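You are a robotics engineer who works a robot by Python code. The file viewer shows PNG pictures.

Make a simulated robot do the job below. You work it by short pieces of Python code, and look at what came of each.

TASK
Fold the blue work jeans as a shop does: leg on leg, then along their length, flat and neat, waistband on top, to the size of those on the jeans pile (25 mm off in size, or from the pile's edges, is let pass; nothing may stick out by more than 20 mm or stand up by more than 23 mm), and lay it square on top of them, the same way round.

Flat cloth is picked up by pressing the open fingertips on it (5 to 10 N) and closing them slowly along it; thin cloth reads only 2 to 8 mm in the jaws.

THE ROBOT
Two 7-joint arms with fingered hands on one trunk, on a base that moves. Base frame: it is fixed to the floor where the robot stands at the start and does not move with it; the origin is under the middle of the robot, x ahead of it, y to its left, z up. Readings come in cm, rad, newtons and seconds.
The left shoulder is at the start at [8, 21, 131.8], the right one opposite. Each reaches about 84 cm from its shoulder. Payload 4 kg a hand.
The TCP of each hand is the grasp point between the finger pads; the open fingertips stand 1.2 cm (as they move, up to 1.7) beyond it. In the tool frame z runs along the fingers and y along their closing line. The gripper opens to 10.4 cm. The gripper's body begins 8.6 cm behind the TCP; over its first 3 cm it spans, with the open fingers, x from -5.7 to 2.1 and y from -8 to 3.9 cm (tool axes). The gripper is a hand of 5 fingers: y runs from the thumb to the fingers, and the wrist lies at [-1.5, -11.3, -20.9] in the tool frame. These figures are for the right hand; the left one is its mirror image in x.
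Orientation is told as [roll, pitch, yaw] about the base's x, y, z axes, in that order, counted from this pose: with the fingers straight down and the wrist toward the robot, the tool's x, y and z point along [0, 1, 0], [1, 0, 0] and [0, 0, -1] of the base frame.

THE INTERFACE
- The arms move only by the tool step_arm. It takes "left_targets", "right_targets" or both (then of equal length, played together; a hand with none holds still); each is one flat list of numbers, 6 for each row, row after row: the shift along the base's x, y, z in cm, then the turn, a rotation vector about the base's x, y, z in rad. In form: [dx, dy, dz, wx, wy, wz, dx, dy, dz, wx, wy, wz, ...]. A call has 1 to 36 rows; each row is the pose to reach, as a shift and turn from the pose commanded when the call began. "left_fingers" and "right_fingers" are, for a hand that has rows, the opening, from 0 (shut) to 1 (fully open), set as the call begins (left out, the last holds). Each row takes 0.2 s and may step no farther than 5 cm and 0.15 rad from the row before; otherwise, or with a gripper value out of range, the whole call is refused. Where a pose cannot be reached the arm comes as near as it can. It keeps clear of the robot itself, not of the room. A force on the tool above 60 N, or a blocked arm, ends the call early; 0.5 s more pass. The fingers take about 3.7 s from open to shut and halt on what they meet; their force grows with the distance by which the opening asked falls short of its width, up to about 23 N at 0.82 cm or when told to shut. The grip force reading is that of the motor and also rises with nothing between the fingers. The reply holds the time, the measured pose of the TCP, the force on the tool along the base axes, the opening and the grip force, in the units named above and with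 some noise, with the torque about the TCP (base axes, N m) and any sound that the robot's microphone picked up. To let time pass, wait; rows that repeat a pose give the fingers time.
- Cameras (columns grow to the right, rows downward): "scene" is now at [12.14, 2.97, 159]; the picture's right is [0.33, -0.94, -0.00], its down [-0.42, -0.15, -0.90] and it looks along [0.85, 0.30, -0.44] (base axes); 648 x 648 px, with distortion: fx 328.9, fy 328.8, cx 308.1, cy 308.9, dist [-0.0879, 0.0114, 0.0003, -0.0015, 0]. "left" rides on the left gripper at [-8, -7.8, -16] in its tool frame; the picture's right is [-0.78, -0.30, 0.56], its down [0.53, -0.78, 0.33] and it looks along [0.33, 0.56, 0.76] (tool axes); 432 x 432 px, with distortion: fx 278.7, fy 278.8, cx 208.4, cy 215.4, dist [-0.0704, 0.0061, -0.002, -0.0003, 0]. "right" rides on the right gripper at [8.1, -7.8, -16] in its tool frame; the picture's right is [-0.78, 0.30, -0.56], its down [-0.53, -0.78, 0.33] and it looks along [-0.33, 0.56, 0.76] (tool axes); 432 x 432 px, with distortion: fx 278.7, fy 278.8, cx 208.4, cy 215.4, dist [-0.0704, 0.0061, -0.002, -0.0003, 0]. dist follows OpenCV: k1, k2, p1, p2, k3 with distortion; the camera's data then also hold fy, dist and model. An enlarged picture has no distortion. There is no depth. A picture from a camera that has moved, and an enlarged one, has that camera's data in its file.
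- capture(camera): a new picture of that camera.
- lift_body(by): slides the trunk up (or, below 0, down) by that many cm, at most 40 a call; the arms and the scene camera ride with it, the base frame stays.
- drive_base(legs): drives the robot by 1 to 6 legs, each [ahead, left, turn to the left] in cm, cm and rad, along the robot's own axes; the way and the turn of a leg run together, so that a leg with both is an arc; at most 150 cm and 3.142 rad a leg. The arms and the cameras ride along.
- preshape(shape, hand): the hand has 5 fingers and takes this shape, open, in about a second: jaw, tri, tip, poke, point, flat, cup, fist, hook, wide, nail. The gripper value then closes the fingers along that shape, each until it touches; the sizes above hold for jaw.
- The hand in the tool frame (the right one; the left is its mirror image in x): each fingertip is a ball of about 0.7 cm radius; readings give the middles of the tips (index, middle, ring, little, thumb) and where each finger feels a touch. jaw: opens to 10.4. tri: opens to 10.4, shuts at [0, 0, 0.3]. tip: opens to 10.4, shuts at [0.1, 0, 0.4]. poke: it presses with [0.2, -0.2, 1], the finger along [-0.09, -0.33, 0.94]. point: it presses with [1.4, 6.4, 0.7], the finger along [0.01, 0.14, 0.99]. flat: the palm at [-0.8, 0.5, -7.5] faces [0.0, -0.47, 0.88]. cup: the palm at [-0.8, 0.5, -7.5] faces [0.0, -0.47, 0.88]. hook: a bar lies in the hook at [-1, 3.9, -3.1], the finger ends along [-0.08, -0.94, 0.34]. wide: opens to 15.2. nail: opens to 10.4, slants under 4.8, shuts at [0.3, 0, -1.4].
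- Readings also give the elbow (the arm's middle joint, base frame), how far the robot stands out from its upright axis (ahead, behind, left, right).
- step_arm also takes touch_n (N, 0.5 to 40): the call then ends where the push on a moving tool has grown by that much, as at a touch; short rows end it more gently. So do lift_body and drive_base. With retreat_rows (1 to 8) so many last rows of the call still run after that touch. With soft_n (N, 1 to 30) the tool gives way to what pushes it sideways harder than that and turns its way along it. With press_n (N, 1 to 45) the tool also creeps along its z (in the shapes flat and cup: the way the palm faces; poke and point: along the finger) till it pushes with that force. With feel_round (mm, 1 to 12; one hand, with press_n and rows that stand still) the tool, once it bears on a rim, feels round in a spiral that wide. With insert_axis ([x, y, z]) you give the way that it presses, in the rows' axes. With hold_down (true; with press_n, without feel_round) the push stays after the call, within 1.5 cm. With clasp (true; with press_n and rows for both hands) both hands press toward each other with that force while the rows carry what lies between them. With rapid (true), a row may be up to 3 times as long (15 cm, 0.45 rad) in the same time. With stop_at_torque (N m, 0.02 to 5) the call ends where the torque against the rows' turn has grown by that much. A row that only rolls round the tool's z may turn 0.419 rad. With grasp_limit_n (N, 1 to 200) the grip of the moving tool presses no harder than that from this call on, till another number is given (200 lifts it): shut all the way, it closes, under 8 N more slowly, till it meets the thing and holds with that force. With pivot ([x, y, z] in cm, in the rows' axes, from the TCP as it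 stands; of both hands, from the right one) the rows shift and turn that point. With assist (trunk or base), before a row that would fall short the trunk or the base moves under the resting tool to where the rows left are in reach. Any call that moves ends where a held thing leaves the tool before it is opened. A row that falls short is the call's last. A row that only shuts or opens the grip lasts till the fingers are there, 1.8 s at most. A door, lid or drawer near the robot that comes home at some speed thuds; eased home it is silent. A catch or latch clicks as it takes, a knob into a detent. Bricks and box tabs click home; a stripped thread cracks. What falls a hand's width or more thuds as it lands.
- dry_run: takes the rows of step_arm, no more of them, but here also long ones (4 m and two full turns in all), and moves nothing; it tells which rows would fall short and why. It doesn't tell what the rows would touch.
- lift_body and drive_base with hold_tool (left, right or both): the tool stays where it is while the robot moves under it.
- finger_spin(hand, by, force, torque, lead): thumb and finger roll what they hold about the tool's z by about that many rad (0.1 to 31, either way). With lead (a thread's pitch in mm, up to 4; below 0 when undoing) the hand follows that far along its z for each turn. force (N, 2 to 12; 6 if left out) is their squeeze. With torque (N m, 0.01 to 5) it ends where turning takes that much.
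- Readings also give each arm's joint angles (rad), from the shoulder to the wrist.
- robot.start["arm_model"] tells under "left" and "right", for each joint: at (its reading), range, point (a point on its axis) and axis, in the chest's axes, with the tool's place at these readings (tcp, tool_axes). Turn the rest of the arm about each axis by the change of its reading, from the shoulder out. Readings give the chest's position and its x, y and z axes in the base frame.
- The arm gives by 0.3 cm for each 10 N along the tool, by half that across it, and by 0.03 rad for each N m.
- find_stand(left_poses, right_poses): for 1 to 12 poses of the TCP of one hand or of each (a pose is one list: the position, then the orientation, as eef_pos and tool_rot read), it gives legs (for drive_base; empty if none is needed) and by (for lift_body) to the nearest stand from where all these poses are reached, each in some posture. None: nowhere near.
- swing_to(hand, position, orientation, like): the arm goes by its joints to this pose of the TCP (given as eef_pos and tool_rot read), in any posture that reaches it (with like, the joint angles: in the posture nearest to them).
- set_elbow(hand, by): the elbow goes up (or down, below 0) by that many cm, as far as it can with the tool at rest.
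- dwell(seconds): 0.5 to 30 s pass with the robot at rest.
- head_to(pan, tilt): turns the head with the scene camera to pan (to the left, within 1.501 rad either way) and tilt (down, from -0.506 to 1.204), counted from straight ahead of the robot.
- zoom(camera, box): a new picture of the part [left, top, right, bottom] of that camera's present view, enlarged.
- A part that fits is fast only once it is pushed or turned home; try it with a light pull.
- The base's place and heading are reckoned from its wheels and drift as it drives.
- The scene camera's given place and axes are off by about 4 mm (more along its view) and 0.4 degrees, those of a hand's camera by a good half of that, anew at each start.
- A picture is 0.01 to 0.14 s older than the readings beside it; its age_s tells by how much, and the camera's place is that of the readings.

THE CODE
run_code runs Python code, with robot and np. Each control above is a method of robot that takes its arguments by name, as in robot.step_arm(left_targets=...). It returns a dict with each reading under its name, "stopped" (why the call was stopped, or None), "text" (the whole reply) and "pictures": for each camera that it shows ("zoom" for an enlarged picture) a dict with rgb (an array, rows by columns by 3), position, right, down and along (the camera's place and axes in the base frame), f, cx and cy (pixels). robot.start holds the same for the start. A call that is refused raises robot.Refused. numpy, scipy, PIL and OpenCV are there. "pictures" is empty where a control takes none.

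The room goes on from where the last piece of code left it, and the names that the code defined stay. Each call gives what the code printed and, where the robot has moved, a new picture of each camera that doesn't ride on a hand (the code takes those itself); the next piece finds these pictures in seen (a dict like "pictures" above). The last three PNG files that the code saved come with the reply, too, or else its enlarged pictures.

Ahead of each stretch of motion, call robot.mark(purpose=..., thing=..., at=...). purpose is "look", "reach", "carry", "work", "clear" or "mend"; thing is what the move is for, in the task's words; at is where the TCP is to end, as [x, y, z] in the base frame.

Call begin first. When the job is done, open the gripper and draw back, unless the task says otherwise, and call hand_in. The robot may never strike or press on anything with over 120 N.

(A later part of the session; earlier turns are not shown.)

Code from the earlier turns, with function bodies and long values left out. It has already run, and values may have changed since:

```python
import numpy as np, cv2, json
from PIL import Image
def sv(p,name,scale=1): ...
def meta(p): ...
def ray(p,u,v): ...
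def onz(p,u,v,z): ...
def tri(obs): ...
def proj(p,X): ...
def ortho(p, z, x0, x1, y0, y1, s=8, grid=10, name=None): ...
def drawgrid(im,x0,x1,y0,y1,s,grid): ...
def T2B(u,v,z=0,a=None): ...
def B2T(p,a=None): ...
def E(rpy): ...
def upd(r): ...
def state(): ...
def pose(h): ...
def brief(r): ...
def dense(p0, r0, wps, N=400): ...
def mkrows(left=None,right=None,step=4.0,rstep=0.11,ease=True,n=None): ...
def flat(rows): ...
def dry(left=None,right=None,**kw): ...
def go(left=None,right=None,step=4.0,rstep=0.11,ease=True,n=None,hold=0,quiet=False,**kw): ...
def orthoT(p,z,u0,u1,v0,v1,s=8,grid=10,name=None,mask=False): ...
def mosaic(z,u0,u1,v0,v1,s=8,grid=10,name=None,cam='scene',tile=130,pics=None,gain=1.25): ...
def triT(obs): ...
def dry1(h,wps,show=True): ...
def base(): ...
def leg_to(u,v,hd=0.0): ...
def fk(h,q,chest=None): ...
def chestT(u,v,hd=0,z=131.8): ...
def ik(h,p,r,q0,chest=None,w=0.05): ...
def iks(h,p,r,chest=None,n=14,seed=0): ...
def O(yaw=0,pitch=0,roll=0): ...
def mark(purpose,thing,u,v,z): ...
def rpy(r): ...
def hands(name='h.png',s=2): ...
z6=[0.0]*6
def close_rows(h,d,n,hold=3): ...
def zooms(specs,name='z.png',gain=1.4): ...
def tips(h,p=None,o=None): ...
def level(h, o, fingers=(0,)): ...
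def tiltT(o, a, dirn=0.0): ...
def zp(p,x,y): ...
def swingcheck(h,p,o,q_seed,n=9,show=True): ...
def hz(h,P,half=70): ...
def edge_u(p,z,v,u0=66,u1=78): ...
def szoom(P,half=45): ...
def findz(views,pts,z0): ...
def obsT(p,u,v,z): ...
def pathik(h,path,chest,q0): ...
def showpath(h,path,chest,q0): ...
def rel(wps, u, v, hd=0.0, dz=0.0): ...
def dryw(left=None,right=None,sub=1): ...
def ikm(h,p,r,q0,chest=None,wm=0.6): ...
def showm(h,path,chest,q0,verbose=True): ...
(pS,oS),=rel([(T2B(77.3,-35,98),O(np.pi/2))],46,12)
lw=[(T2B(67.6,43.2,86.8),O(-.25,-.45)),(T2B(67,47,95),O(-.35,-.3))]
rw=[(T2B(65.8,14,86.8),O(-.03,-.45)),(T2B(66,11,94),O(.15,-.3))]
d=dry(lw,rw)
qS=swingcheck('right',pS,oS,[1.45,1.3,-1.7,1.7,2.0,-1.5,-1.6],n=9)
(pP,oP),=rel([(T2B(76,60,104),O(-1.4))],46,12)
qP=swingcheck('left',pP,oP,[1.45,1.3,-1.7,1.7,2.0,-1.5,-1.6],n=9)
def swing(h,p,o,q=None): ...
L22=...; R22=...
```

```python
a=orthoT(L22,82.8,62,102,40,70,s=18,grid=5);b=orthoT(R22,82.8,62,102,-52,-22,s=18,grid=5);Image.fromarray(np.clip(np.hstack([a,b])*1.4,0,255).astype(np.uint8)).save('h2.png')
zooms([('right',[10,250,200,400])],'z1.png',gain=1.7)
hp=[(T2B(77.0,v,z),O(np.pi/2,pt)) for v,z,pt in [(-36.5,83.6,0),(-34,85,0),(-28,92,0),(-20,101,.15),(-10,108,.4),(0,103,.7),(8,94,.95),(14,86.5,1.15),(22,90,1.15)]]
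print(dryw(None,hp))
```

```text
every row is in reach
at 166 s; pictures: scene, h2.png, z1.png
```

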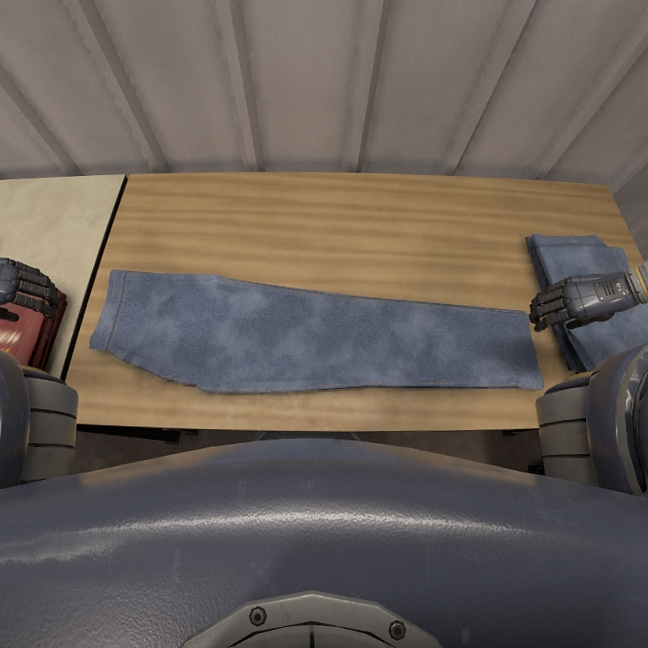

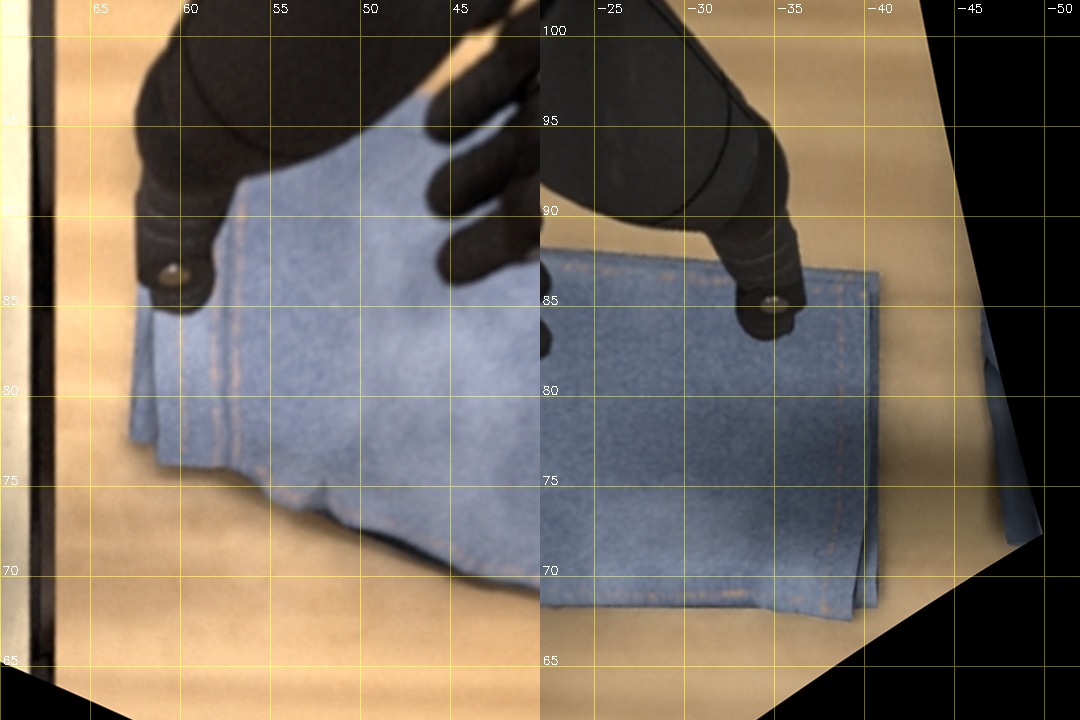

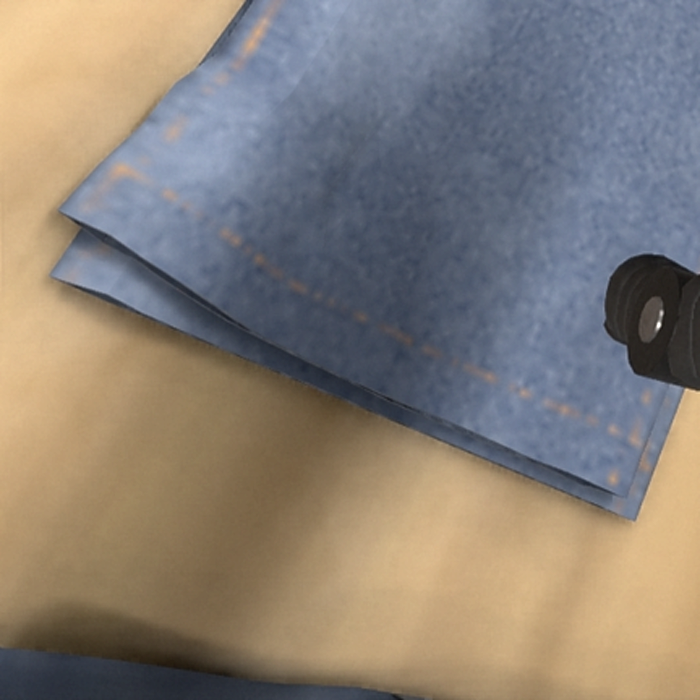

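```python
mark("reach","hems of the jeans",77.2,-36.1,83.7)
oR=level('right',O(np.pi/2),fingers=(0,1))
r=go(None,[(T2B(77.2,-36.0,89),oR),(T2B(77.2,-36.1,85.2),oR)],step=3.5)
r=go(None,[(T2B(77.2,-36.1,83.0),oR)],step=.3,ease=False,touch_n=5);print(tips('right').round(2))
za=robot.zoom(camera='right',box=[90,170,290,370])['pictures']['zoom']
mark("work","pinch the hems of the jeans",77.2,-34,83.6)
r=upd(robot.step_arm(right_targets=z6*4,press_n=7));brief(r);print(tips('right').round(2))
r=upd(robot.step_arm(**flat({'right_targets':close_rows('right',1.9,9,4)}),right_fingers=0,press_n=7,grasp_limit_n=12));brief(r);print(tips('right').round(2))
zb=robot.zoom(camera='right',box=[60,170,290,400])['pictures']['zoom']
Image.fromarray(np.clip(np.hstack([za['rgb'],zb['rgb']])*1.8,0,255).astype(np.uint8)).resize((1400,700),Image.BICUBIC).save('z1.png')
zooms([('scene',[440,280,570,410])],'z2.png');
```

```text
t 167.6 stopped: None
  left T [ 75.89  60.04 104.05] rot [-0.002, -0.002, -1.51] F [0.9, -0.6, -0.2] open 5.37 grip 0.0 elb [ 47.  61. 125.]
  right T [ 77.13 -35.97  85.2 ] rot [-0.002, -0.014, 1.461] F [-0.1, -0.2, 2.7] open 5.35 grip 0.0 elb [ 54. -36. 119.]
  | right joints allow a turn about the tool's z of: [1.745, -1.222]
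t 169.8 stopped: stopped in row 8 (right hand): the force on the tool changed by as much as was asked; the commanded pose now lies on the row's line, as far along as the tool got
  left T [ 75.91  60.05 104.03] rot [-0.002, -0.002, -1.51] F [0.5, -0.7, -0.8] open 5.37 grip 0.0 elb [ 47.  61. 125.]
  right T [ 77.26 -36.1   83.73] rot [-0.002, -0.011, 1.459] F [-0.2, -0.5, 4.6] open 5.62 grip 0.1 elb [ 55. -36. 118.]
  | right joints allow a turn about the tool's z of: [1.92, -1.047]
  | stopped in row 8 (right hand): the force on the tool changed by as much as was asked; the commanded pose now lies on the row's line, as far along as the tool got
[[ 76.7  -32.67  83.37]
 [ 78.39 -32.69  83.36]
 [ 80.   -32.54  83.62]
 [ 81.5  -32.33  84.99]
 [ 77.22 -39.65  83.47]]
t 170.8 stopped: None
  left T [ 75.88  60.08 104.03] rot [-0.002, -0.002, -1.51] F [0.5, -0.7, -0.8] open 5.37 grip 0.2 elb [ 47.  61. 125.]
  right T [ 77.24 -36.11  83.67] rot [-0.002, -0.011, 1.459] F [-0.2, -1.1, 5.9] open 5.45 grip 0.1 elb [ 55. -36. 118.]
  | right joints allow a turn about the tool's z of: [1.92, -1.047]
[[ 76.66 -32.67  83.32]
 [ 78.3  -32.63  83.3 ]
 [ 79.98 -32.55  83.56]
 [ 81.49 -32.34  84.93]
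 [ 77.2  -39.67  83.41]]
t 173.8 stopped: None
  left T [ 75.9   60.1  104.02] rot [-0.002, -0.002, -1.51] F [0.7, 0.0, -0.8] open 5.37 grip 0.0 elb [ 47.  61. 125.]
  right T [ 77.32 -34.17  83.82] rot [-0.002, -0.014, 1.459] F [0.8, -1.0, 7.5] open 0.0 grip 11.7 elb [ 54. -36. 118.]
  | right joints allow a turn about the tool's z of: [1.571, -1.222]
[[ 76.5  -33.82  83.46]
 [ 78.39 -33.81  83.44]
 [ 80.16 -34.32  83.83]
 [ 81.64 -33.99  84.94]
 [ 77.3  -35.77  83.52]]
at 174 s; pictures: scene, z1.png, z2.png
```

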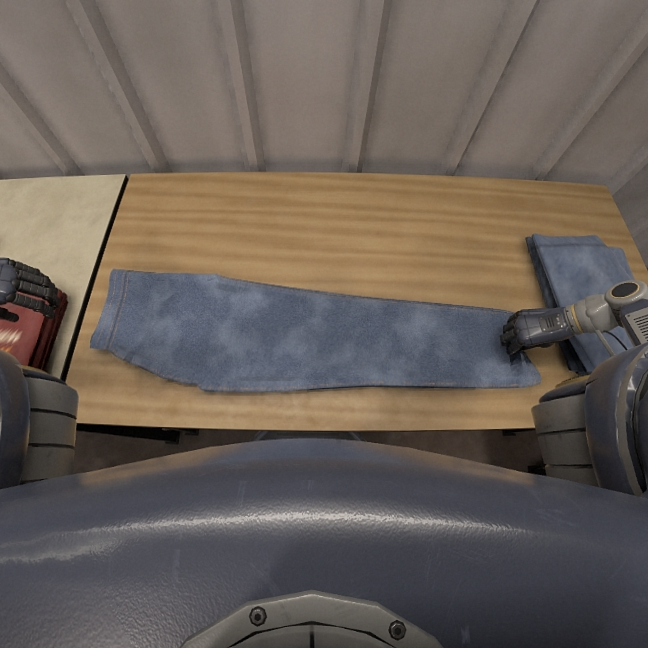

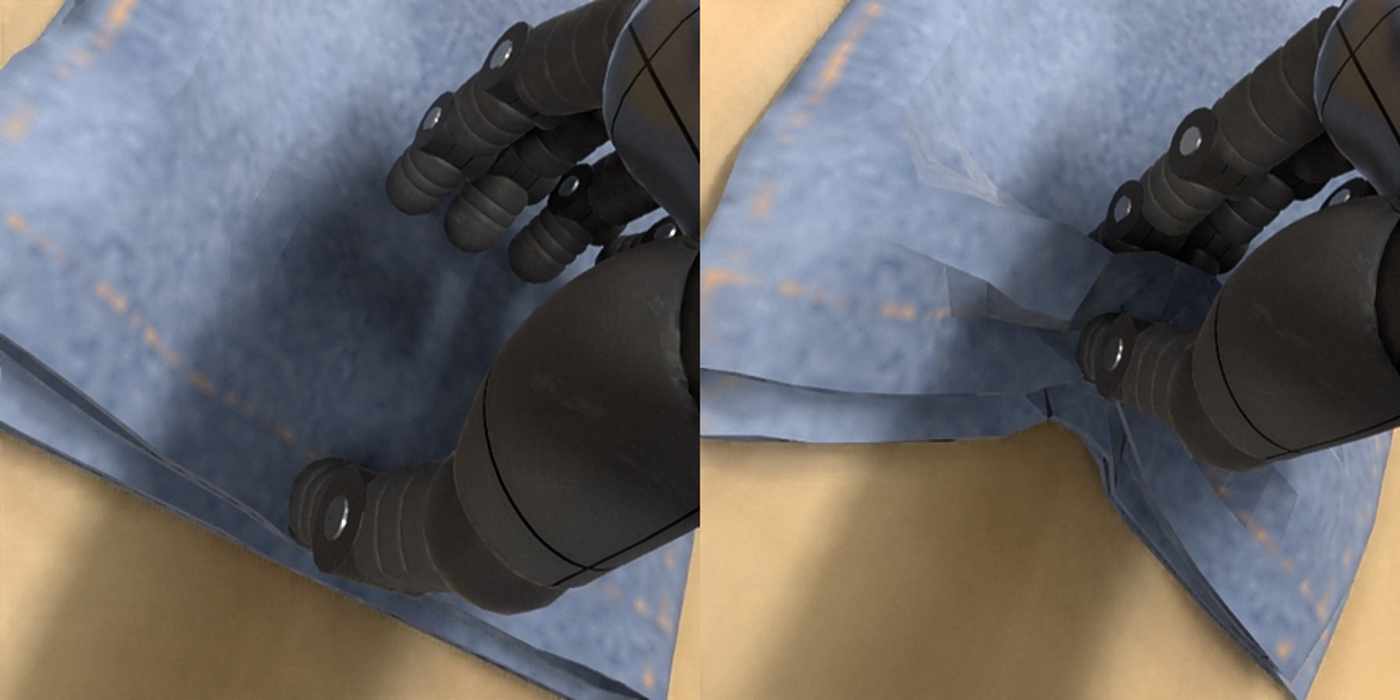

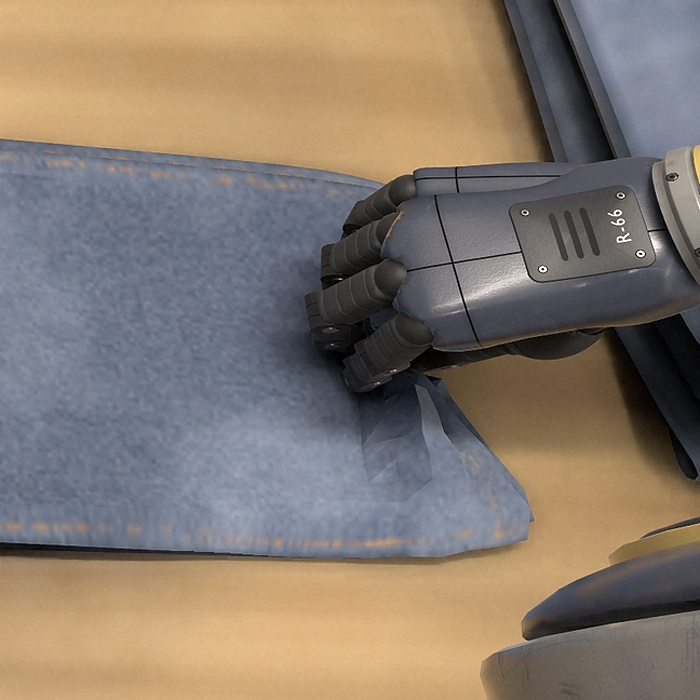

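```python
mark("work","fold the hem third over",77.3,-20,98.5)
Y=np.pi/2
r=go(None,[(T2B(77.3,-33,86.5),O(Y,0)),(T2B(77.3,-28,91.7),O(Y,.05)),(T2B(77.3,-20,98.5),O(Y,.2))],step=2.5)
L23,R23=hands()
zooms([('scene',[380,250,560,430]),('left',[60,0,260,200])],'z2.png');
```

```text
t 176.8 stopped: None
  left T [ 75.88  60.06 104.05] rot [-0.002, -0.002, -1.51] F [0.3, 0.5, 0.1] open 5.37 grip 0.2 elb [ 47.  61. 125.]
  right T [ 77.21 -20.04  98.3 ] rot [0.009, 0.208, 1.461] F [0.6, -0.1, -0.3] open 0.0 grip 12.1 elb [ 51. -38. 125.]
  | right joints allow a turn about the tool's z of: [1.047, -2.967]
at 177 s; pictures: scene, h.png, z2.png
```

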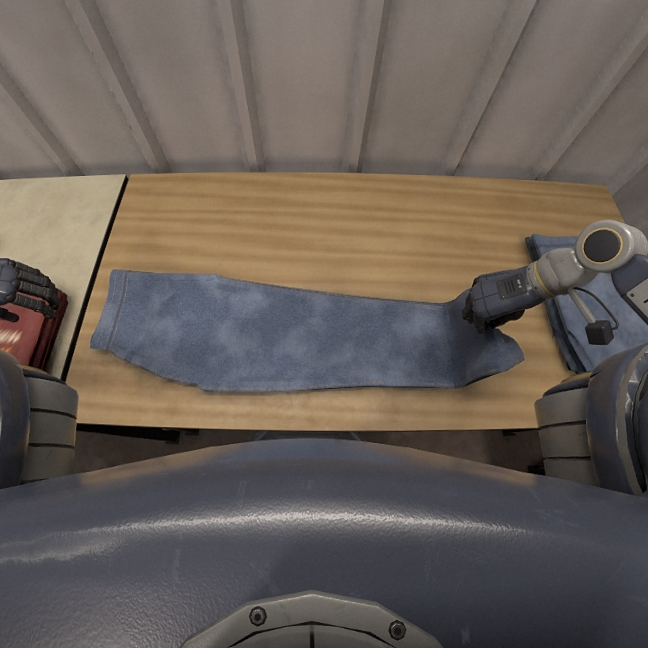

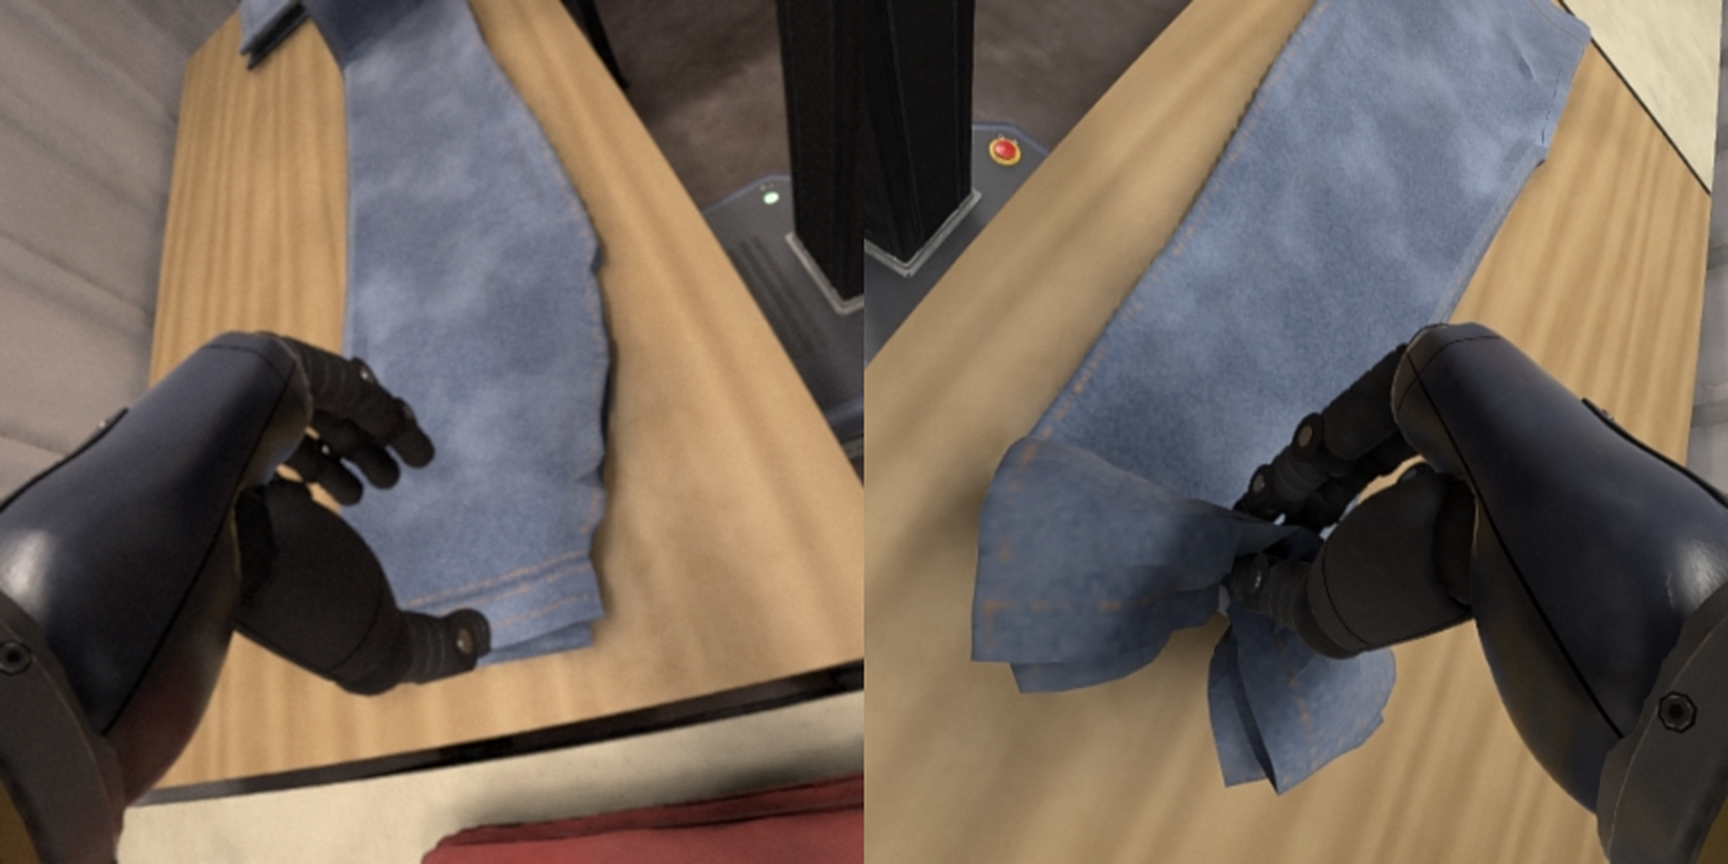

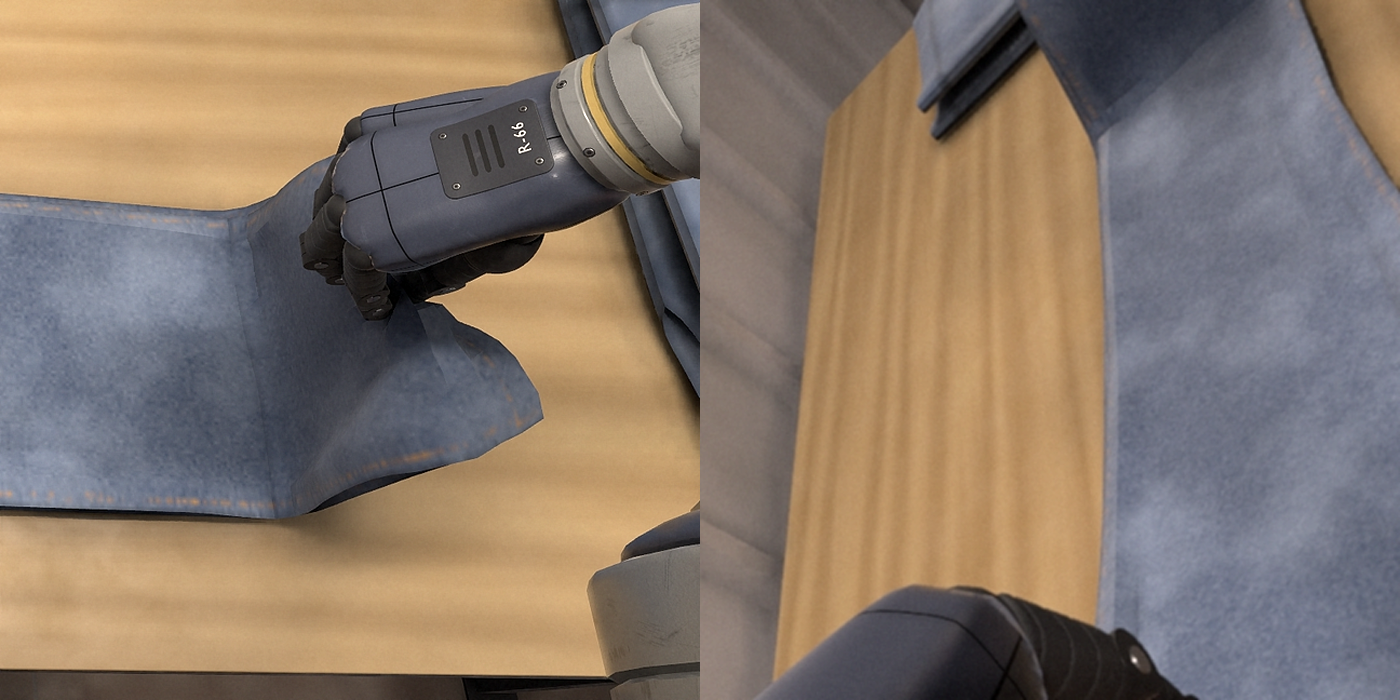

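```python
mark("work","fold the hem third over",77.2,7.6,86.6)
rw=[(T2B(77.3,-12,102),O(Y,.45)),(T2B(77.3,-4,99.5),O(Y,.75)),(T2B(77.2,2.8,93.3),O(Y,1.05)),(T2B(77.1,7.4,87.2),O(Y,1.25))]
d=dry(None,rw,step=2.5)
if 'every row is in reach' in d['text']: r=go(None,rw,step=2.5);print(tips('right').round(2),r['right_joint angles'])
L23,R23=hands()
M23=mosaic(83.5,58,105,-30,45,s=14,name='m.png',grid=5)
zooms([('scene',[270,270,430,430])],'z2.png');
```

```text
16 rows: every row is in reach
right fingertips at the last pose, as now bent (base frame): [[76.7, -1.4, 86.9], [78.5, -1.5, 86.7], [80.3, -1.5, 87.3], [81.9, -0.4, 87.4], [77.4, -2.0, 88.6]]
t 180.6 stopped: None
  left T [ 75.9   60.14 104.01] rot [-0.002, -0.002, -1.51] F [0.9, -0.4, -0.2] open 5.37 grip 0.1 elb [ 47.  61. 125.]
  right T [77.08  7.37 87.2 ] rot [0.0, 1.244, 1.471] F [-0.3, 2.1, 4.0] open 0.0 grip 11.4 elb [ 81.  -3. 119.]
  | right joints allow a turn about the tool's z of: [1.92, -1.047]
[[76.28  6.9  87.1 ]
 [78.24  7.07 86.81]
 [79.87  7.26 87.26]
 [81.39  8.53 87.37]
 [77.22  6.63 88.57]] [-0.293, 1.112, -1.965, 1.131, 1.285, -1.642, 0.021]
at 181 s; pictures: scene, h.png, m.png, z2.png
```

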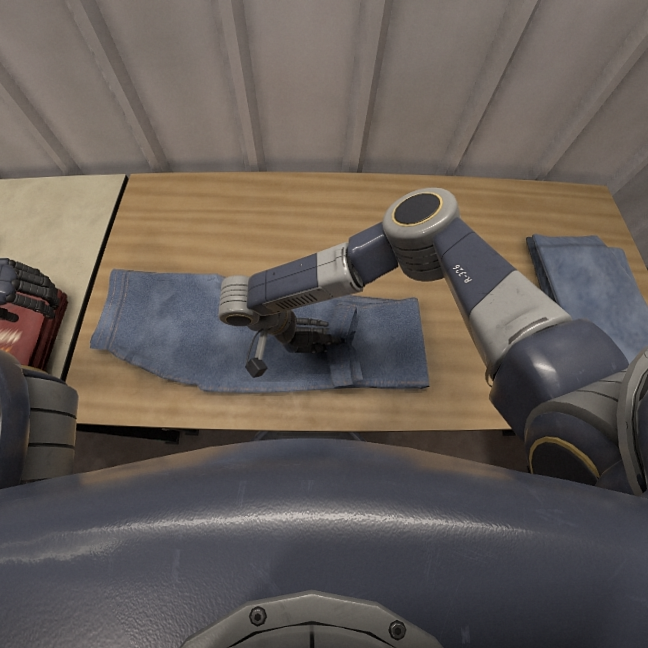

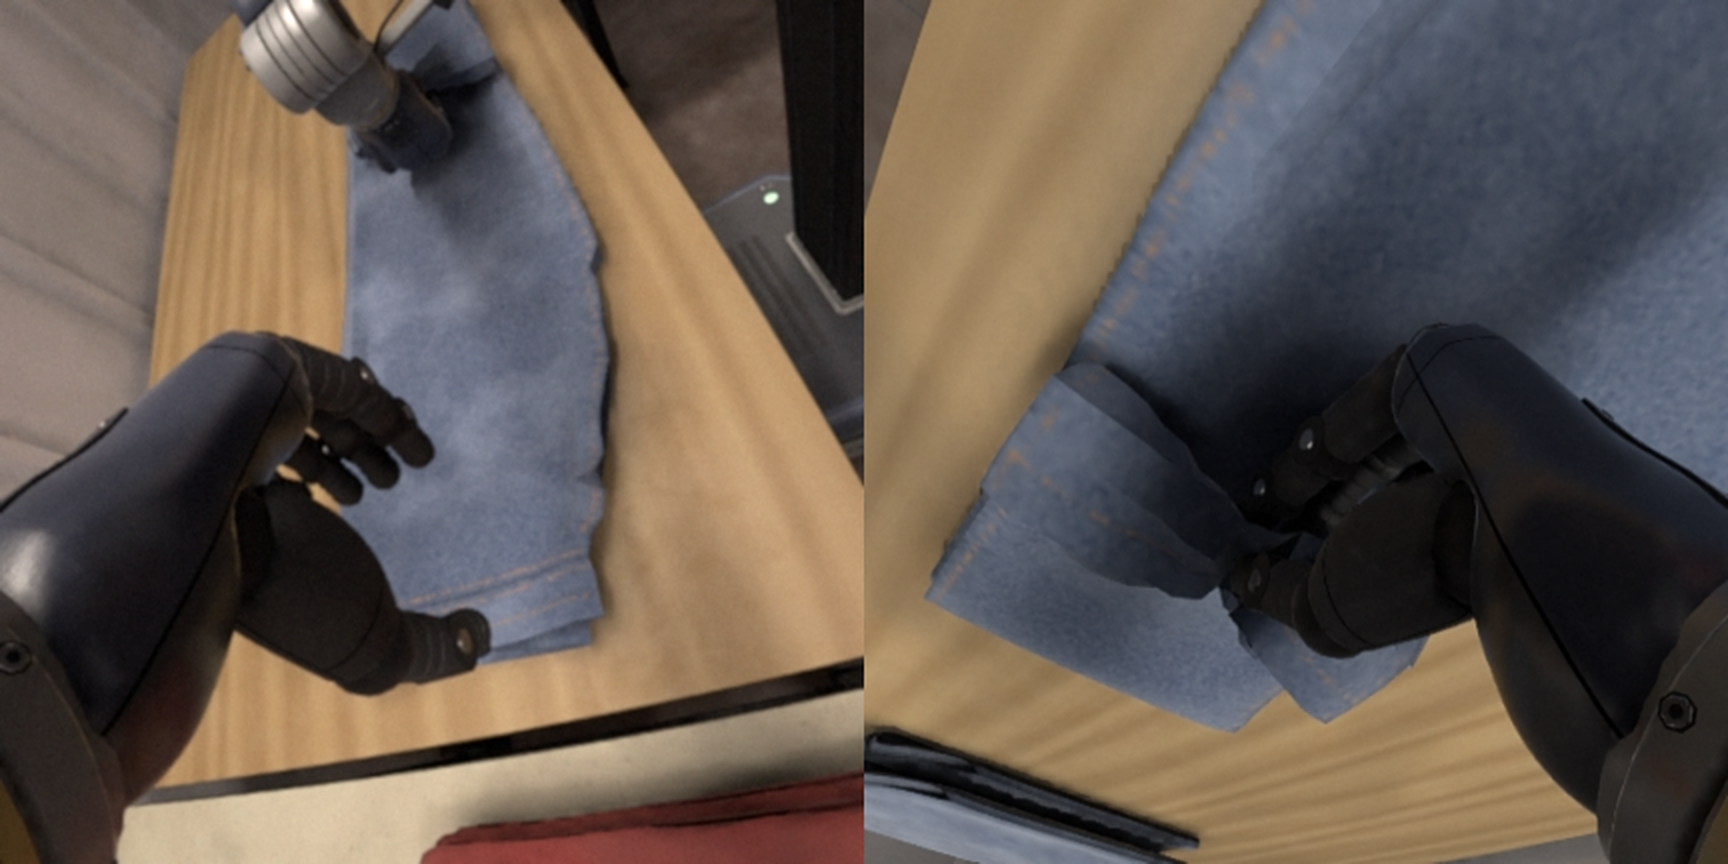

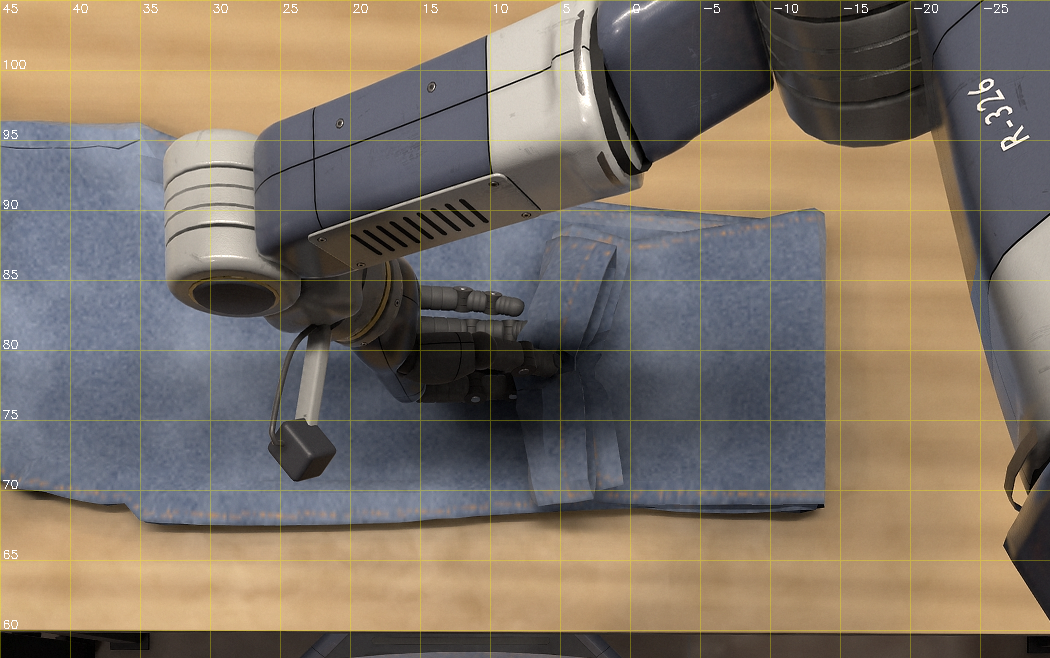

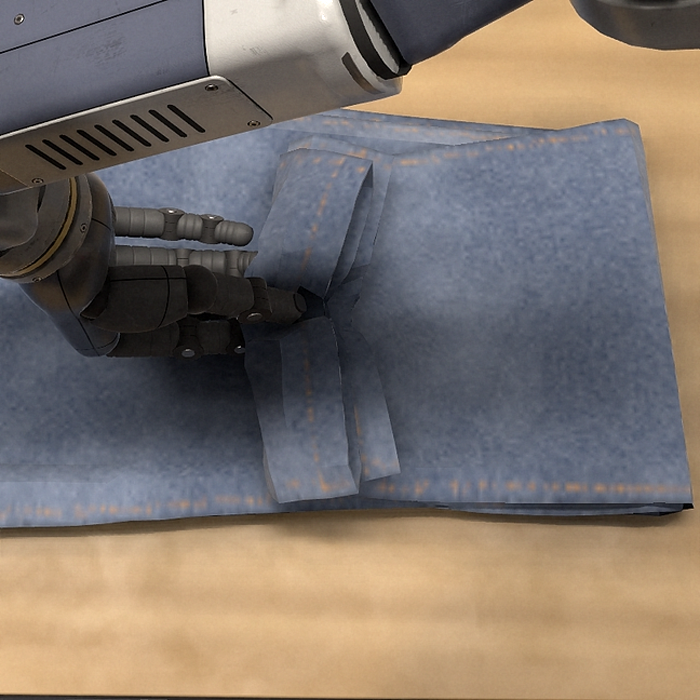

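```python
r=go(None,[(T2B(77.0,8.7,86.8),O(Y,1.25))],n=3,quiet=True)
mark("clear","hems of the jeans",77,16,91)
r=go(None,[(T2B(77.0,9.2,87.4),O(Y,1.2))],n=6,right_fingers=.22,quiet=True);print(r['right_ft_force'],r['right_opening'])
r=go(None,[(T2B(77.0,14,88.2),O(Y,1.15)),(T2B(77.0,17,94),O(1.2,.8)),(T2B(77.0,12,99),O(.6,.3))],step=3.5,right_fingers=1)
L24,R24=hands()
M24=mosaic(83.5,58,105,-30,45,s=14,name='m.png',grid=5)
```

```text
[-1.6, 1.6, 1.0] 2.46
t 187.8 stopped: None
  left T [ 75.89  60.16 103.99] rot [-0.002, -0.003, -1.51] F [0.7, -0.5, -0.5] open 5.37 grip 0.0 elb [ 47.  61. 125.]
  right T [77.07 11.99 98.98] rot [-0.003, 0.302, 0.489] F [3.8, 1.4, 0.7] open 9.72 grip 0.0 elb [ 80. -21. 122.]
  | right joints allow a turn about the tool's z of: [2.269, -3.84]
at 190 s; pictures: scene, h.png, m.png
```

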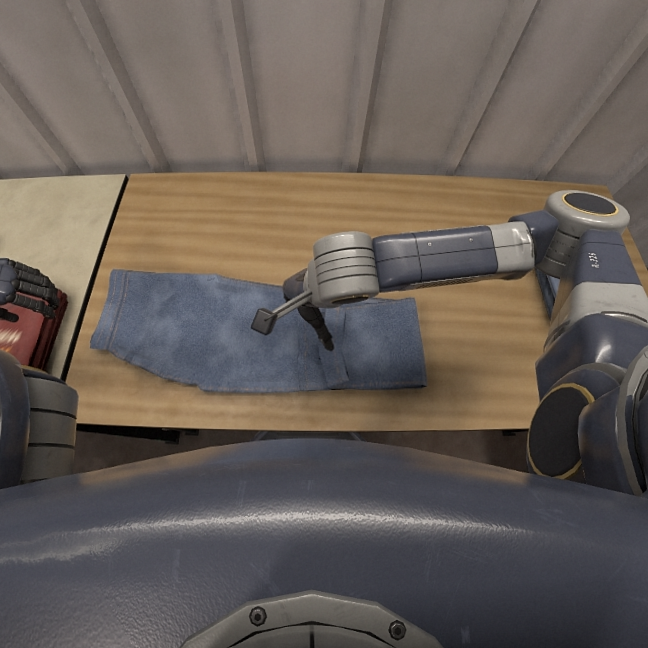

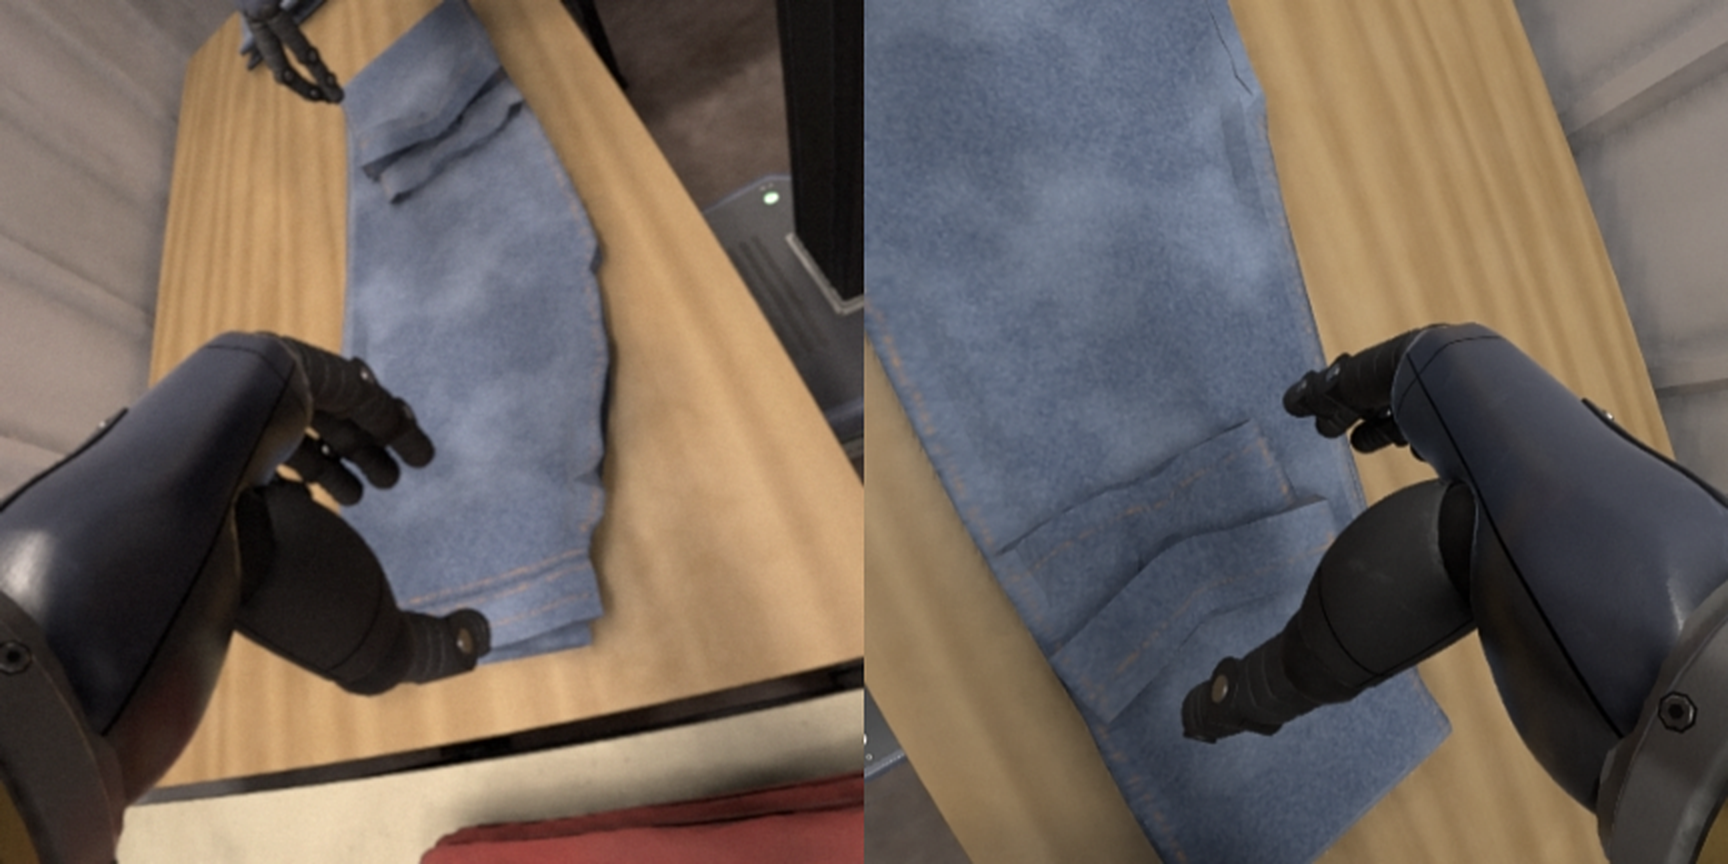

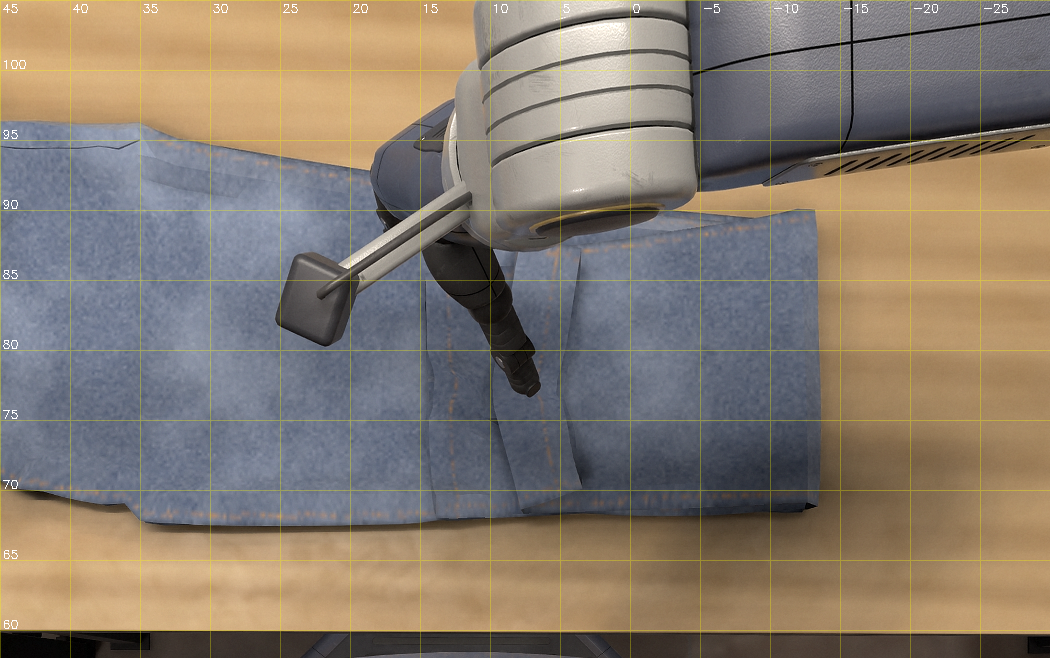

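```python
oR=level('right',tiltT(O(0.0),.12,-np.pi/2))
rw=[(T2B(77.6,4,93),O(.15,.05)),(T2B(77.6,1.2,88),oR),(T2B(77.6,1.0,85.8),oR)]
print(tips('right',T2B(77.6,1,85),oR).round(2))
t=dryw(None,rw+[(T2B(77.6,1.0,84),oR),(T2B(77.6,8,84.5),oR),(T2B(77.6,15,84.8),oR),(T2B(77.6,17,95),oR)]);print(t)
if 'every row' in t:
    mark("work","smooth the turned-back hem",77.6,14.5,84.9)
    r=go(None,rw,step=3.5)
    r=go(None,[(T2B(77.6,1.0,83.5),oR)],step=.3,ease=False,touch_n=5);print(tips('right').round(2),r['right_joint angles'])
    L24,R24=hands()
```

```text
[[83.4   1.55 84.75]
 [83.57 -0.09 84.89]
 [83.54 -1.64 85.44]
 [83.23 -3.07 87.56]
 [71.71  1.05 84.75]]
every row is in reach
t 194.7 stopped: None
  left T [ 75.89  60.13 104.01] rot [-0.002, -0.003, -1.51] F [0.6, -1.1, -0.4] open 5.37 grip 0.1 elb [ 47.  61. 125.]
  right T [77.56  0.95 85.74] rot [-0.119, -0.024, -0.108] F [-0.7, -0.2, 3.1] open 9.72 grip 0.1 elb [ 71. -27. 114.]
  | right joints allow a turn about the tool's z of: [2.967, -1.396]
t 197.2 stopped: stopped in row 8 (right hand): the force on the tool changed by as much as was asked; the commanded pose now lies on the row's line, as far along as the tool got
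  left T [ 75.9   60.14 103.99] rot [-0.002, -0.003, -1.51] F [-0.1, -0.5, -1.1] open 5.37 grip 0.1 elb [ 47.  61. 125.]
  right T [77.64  1.08 84.04] rot [-0.117, -0.024, -0.108] F [-0.2, -2.9, 4.6] open 9.53 grip 0.1 elb [ 71. -26. 114.]
  | right joints allow a turn about the tool's z of: [1.047, -1.396]
  | stopped in row 8 (right hand): the force on the tool changed by as much as was asked; the commanded pose now lies on the row's line, as far along as the tool got
[[ 8.331e+01  1.620e+00  8.381e+01]
 [ 8.362e+01  1.000e-02  8.394e+01]
 [ 8.359e+01 -1.550e+00  8.449e+01]
 [ 8.327e+01 -2.980e+00  8.661e+01]
 [ 7.166e+01  1.030e+00  8.381e+01]] [0.742, 0.873, -2.484, 1.908, -0.119, -1.473, 1.855]
at 197 s; pictures: scene, h.png
```

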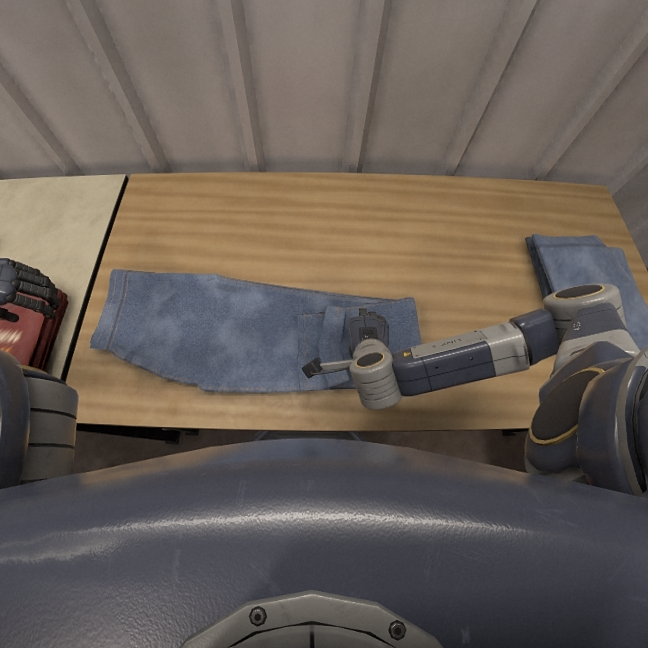

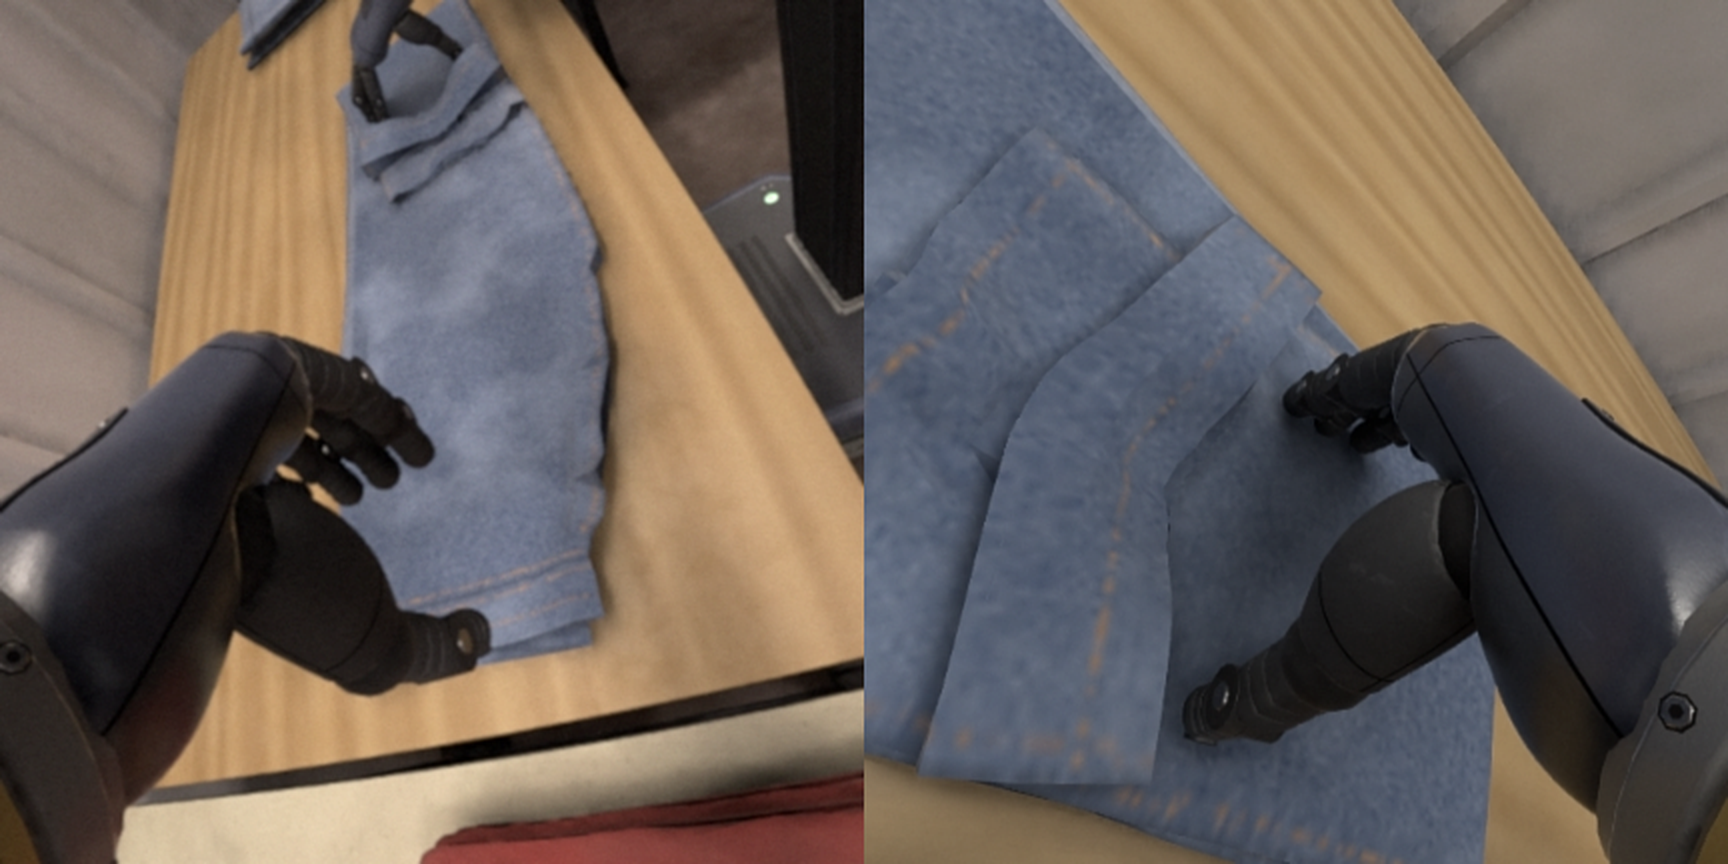

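```python
p=pose('right')[0]
r=go(None,[(p+T2B(0,.5,.55),oR),(p+T2B(0,4,.65),oR),(p+T2B(0,8,.9),oR),(p+T2B(0,12.5,1.0),oR)],step=1.2);print(tips('right').round(2)[[0,4]])
L24,R24=hands()
M24=mosaic(83.5,58,105,-30,45,s=14,name='m.png',grid=5)
```

```text
t 202.5 stopped: None
  left T [ 75.9   60.15 104.  ] rot [-0.002, -0.003, -1.51] F [-0.3, -0.3, -0.9] open 5.37 grip 0.2 elb [ 47.  61. 125.]
  right T [77.64 13.59 84.9 ] rot [-0.122, -0.021, -0.115] F [0.4, -1.4, -0.2] open 9.69 grip 0.1 elb [ 70. -15. 107.]
  | right joints allow a turn about the tool's z of: [0.698, -1.571]
[[83.59 14.13 84.68]
 [71.65 13.56 84.63]]
at 205 s; pictures: scene, h.png, m.png
```

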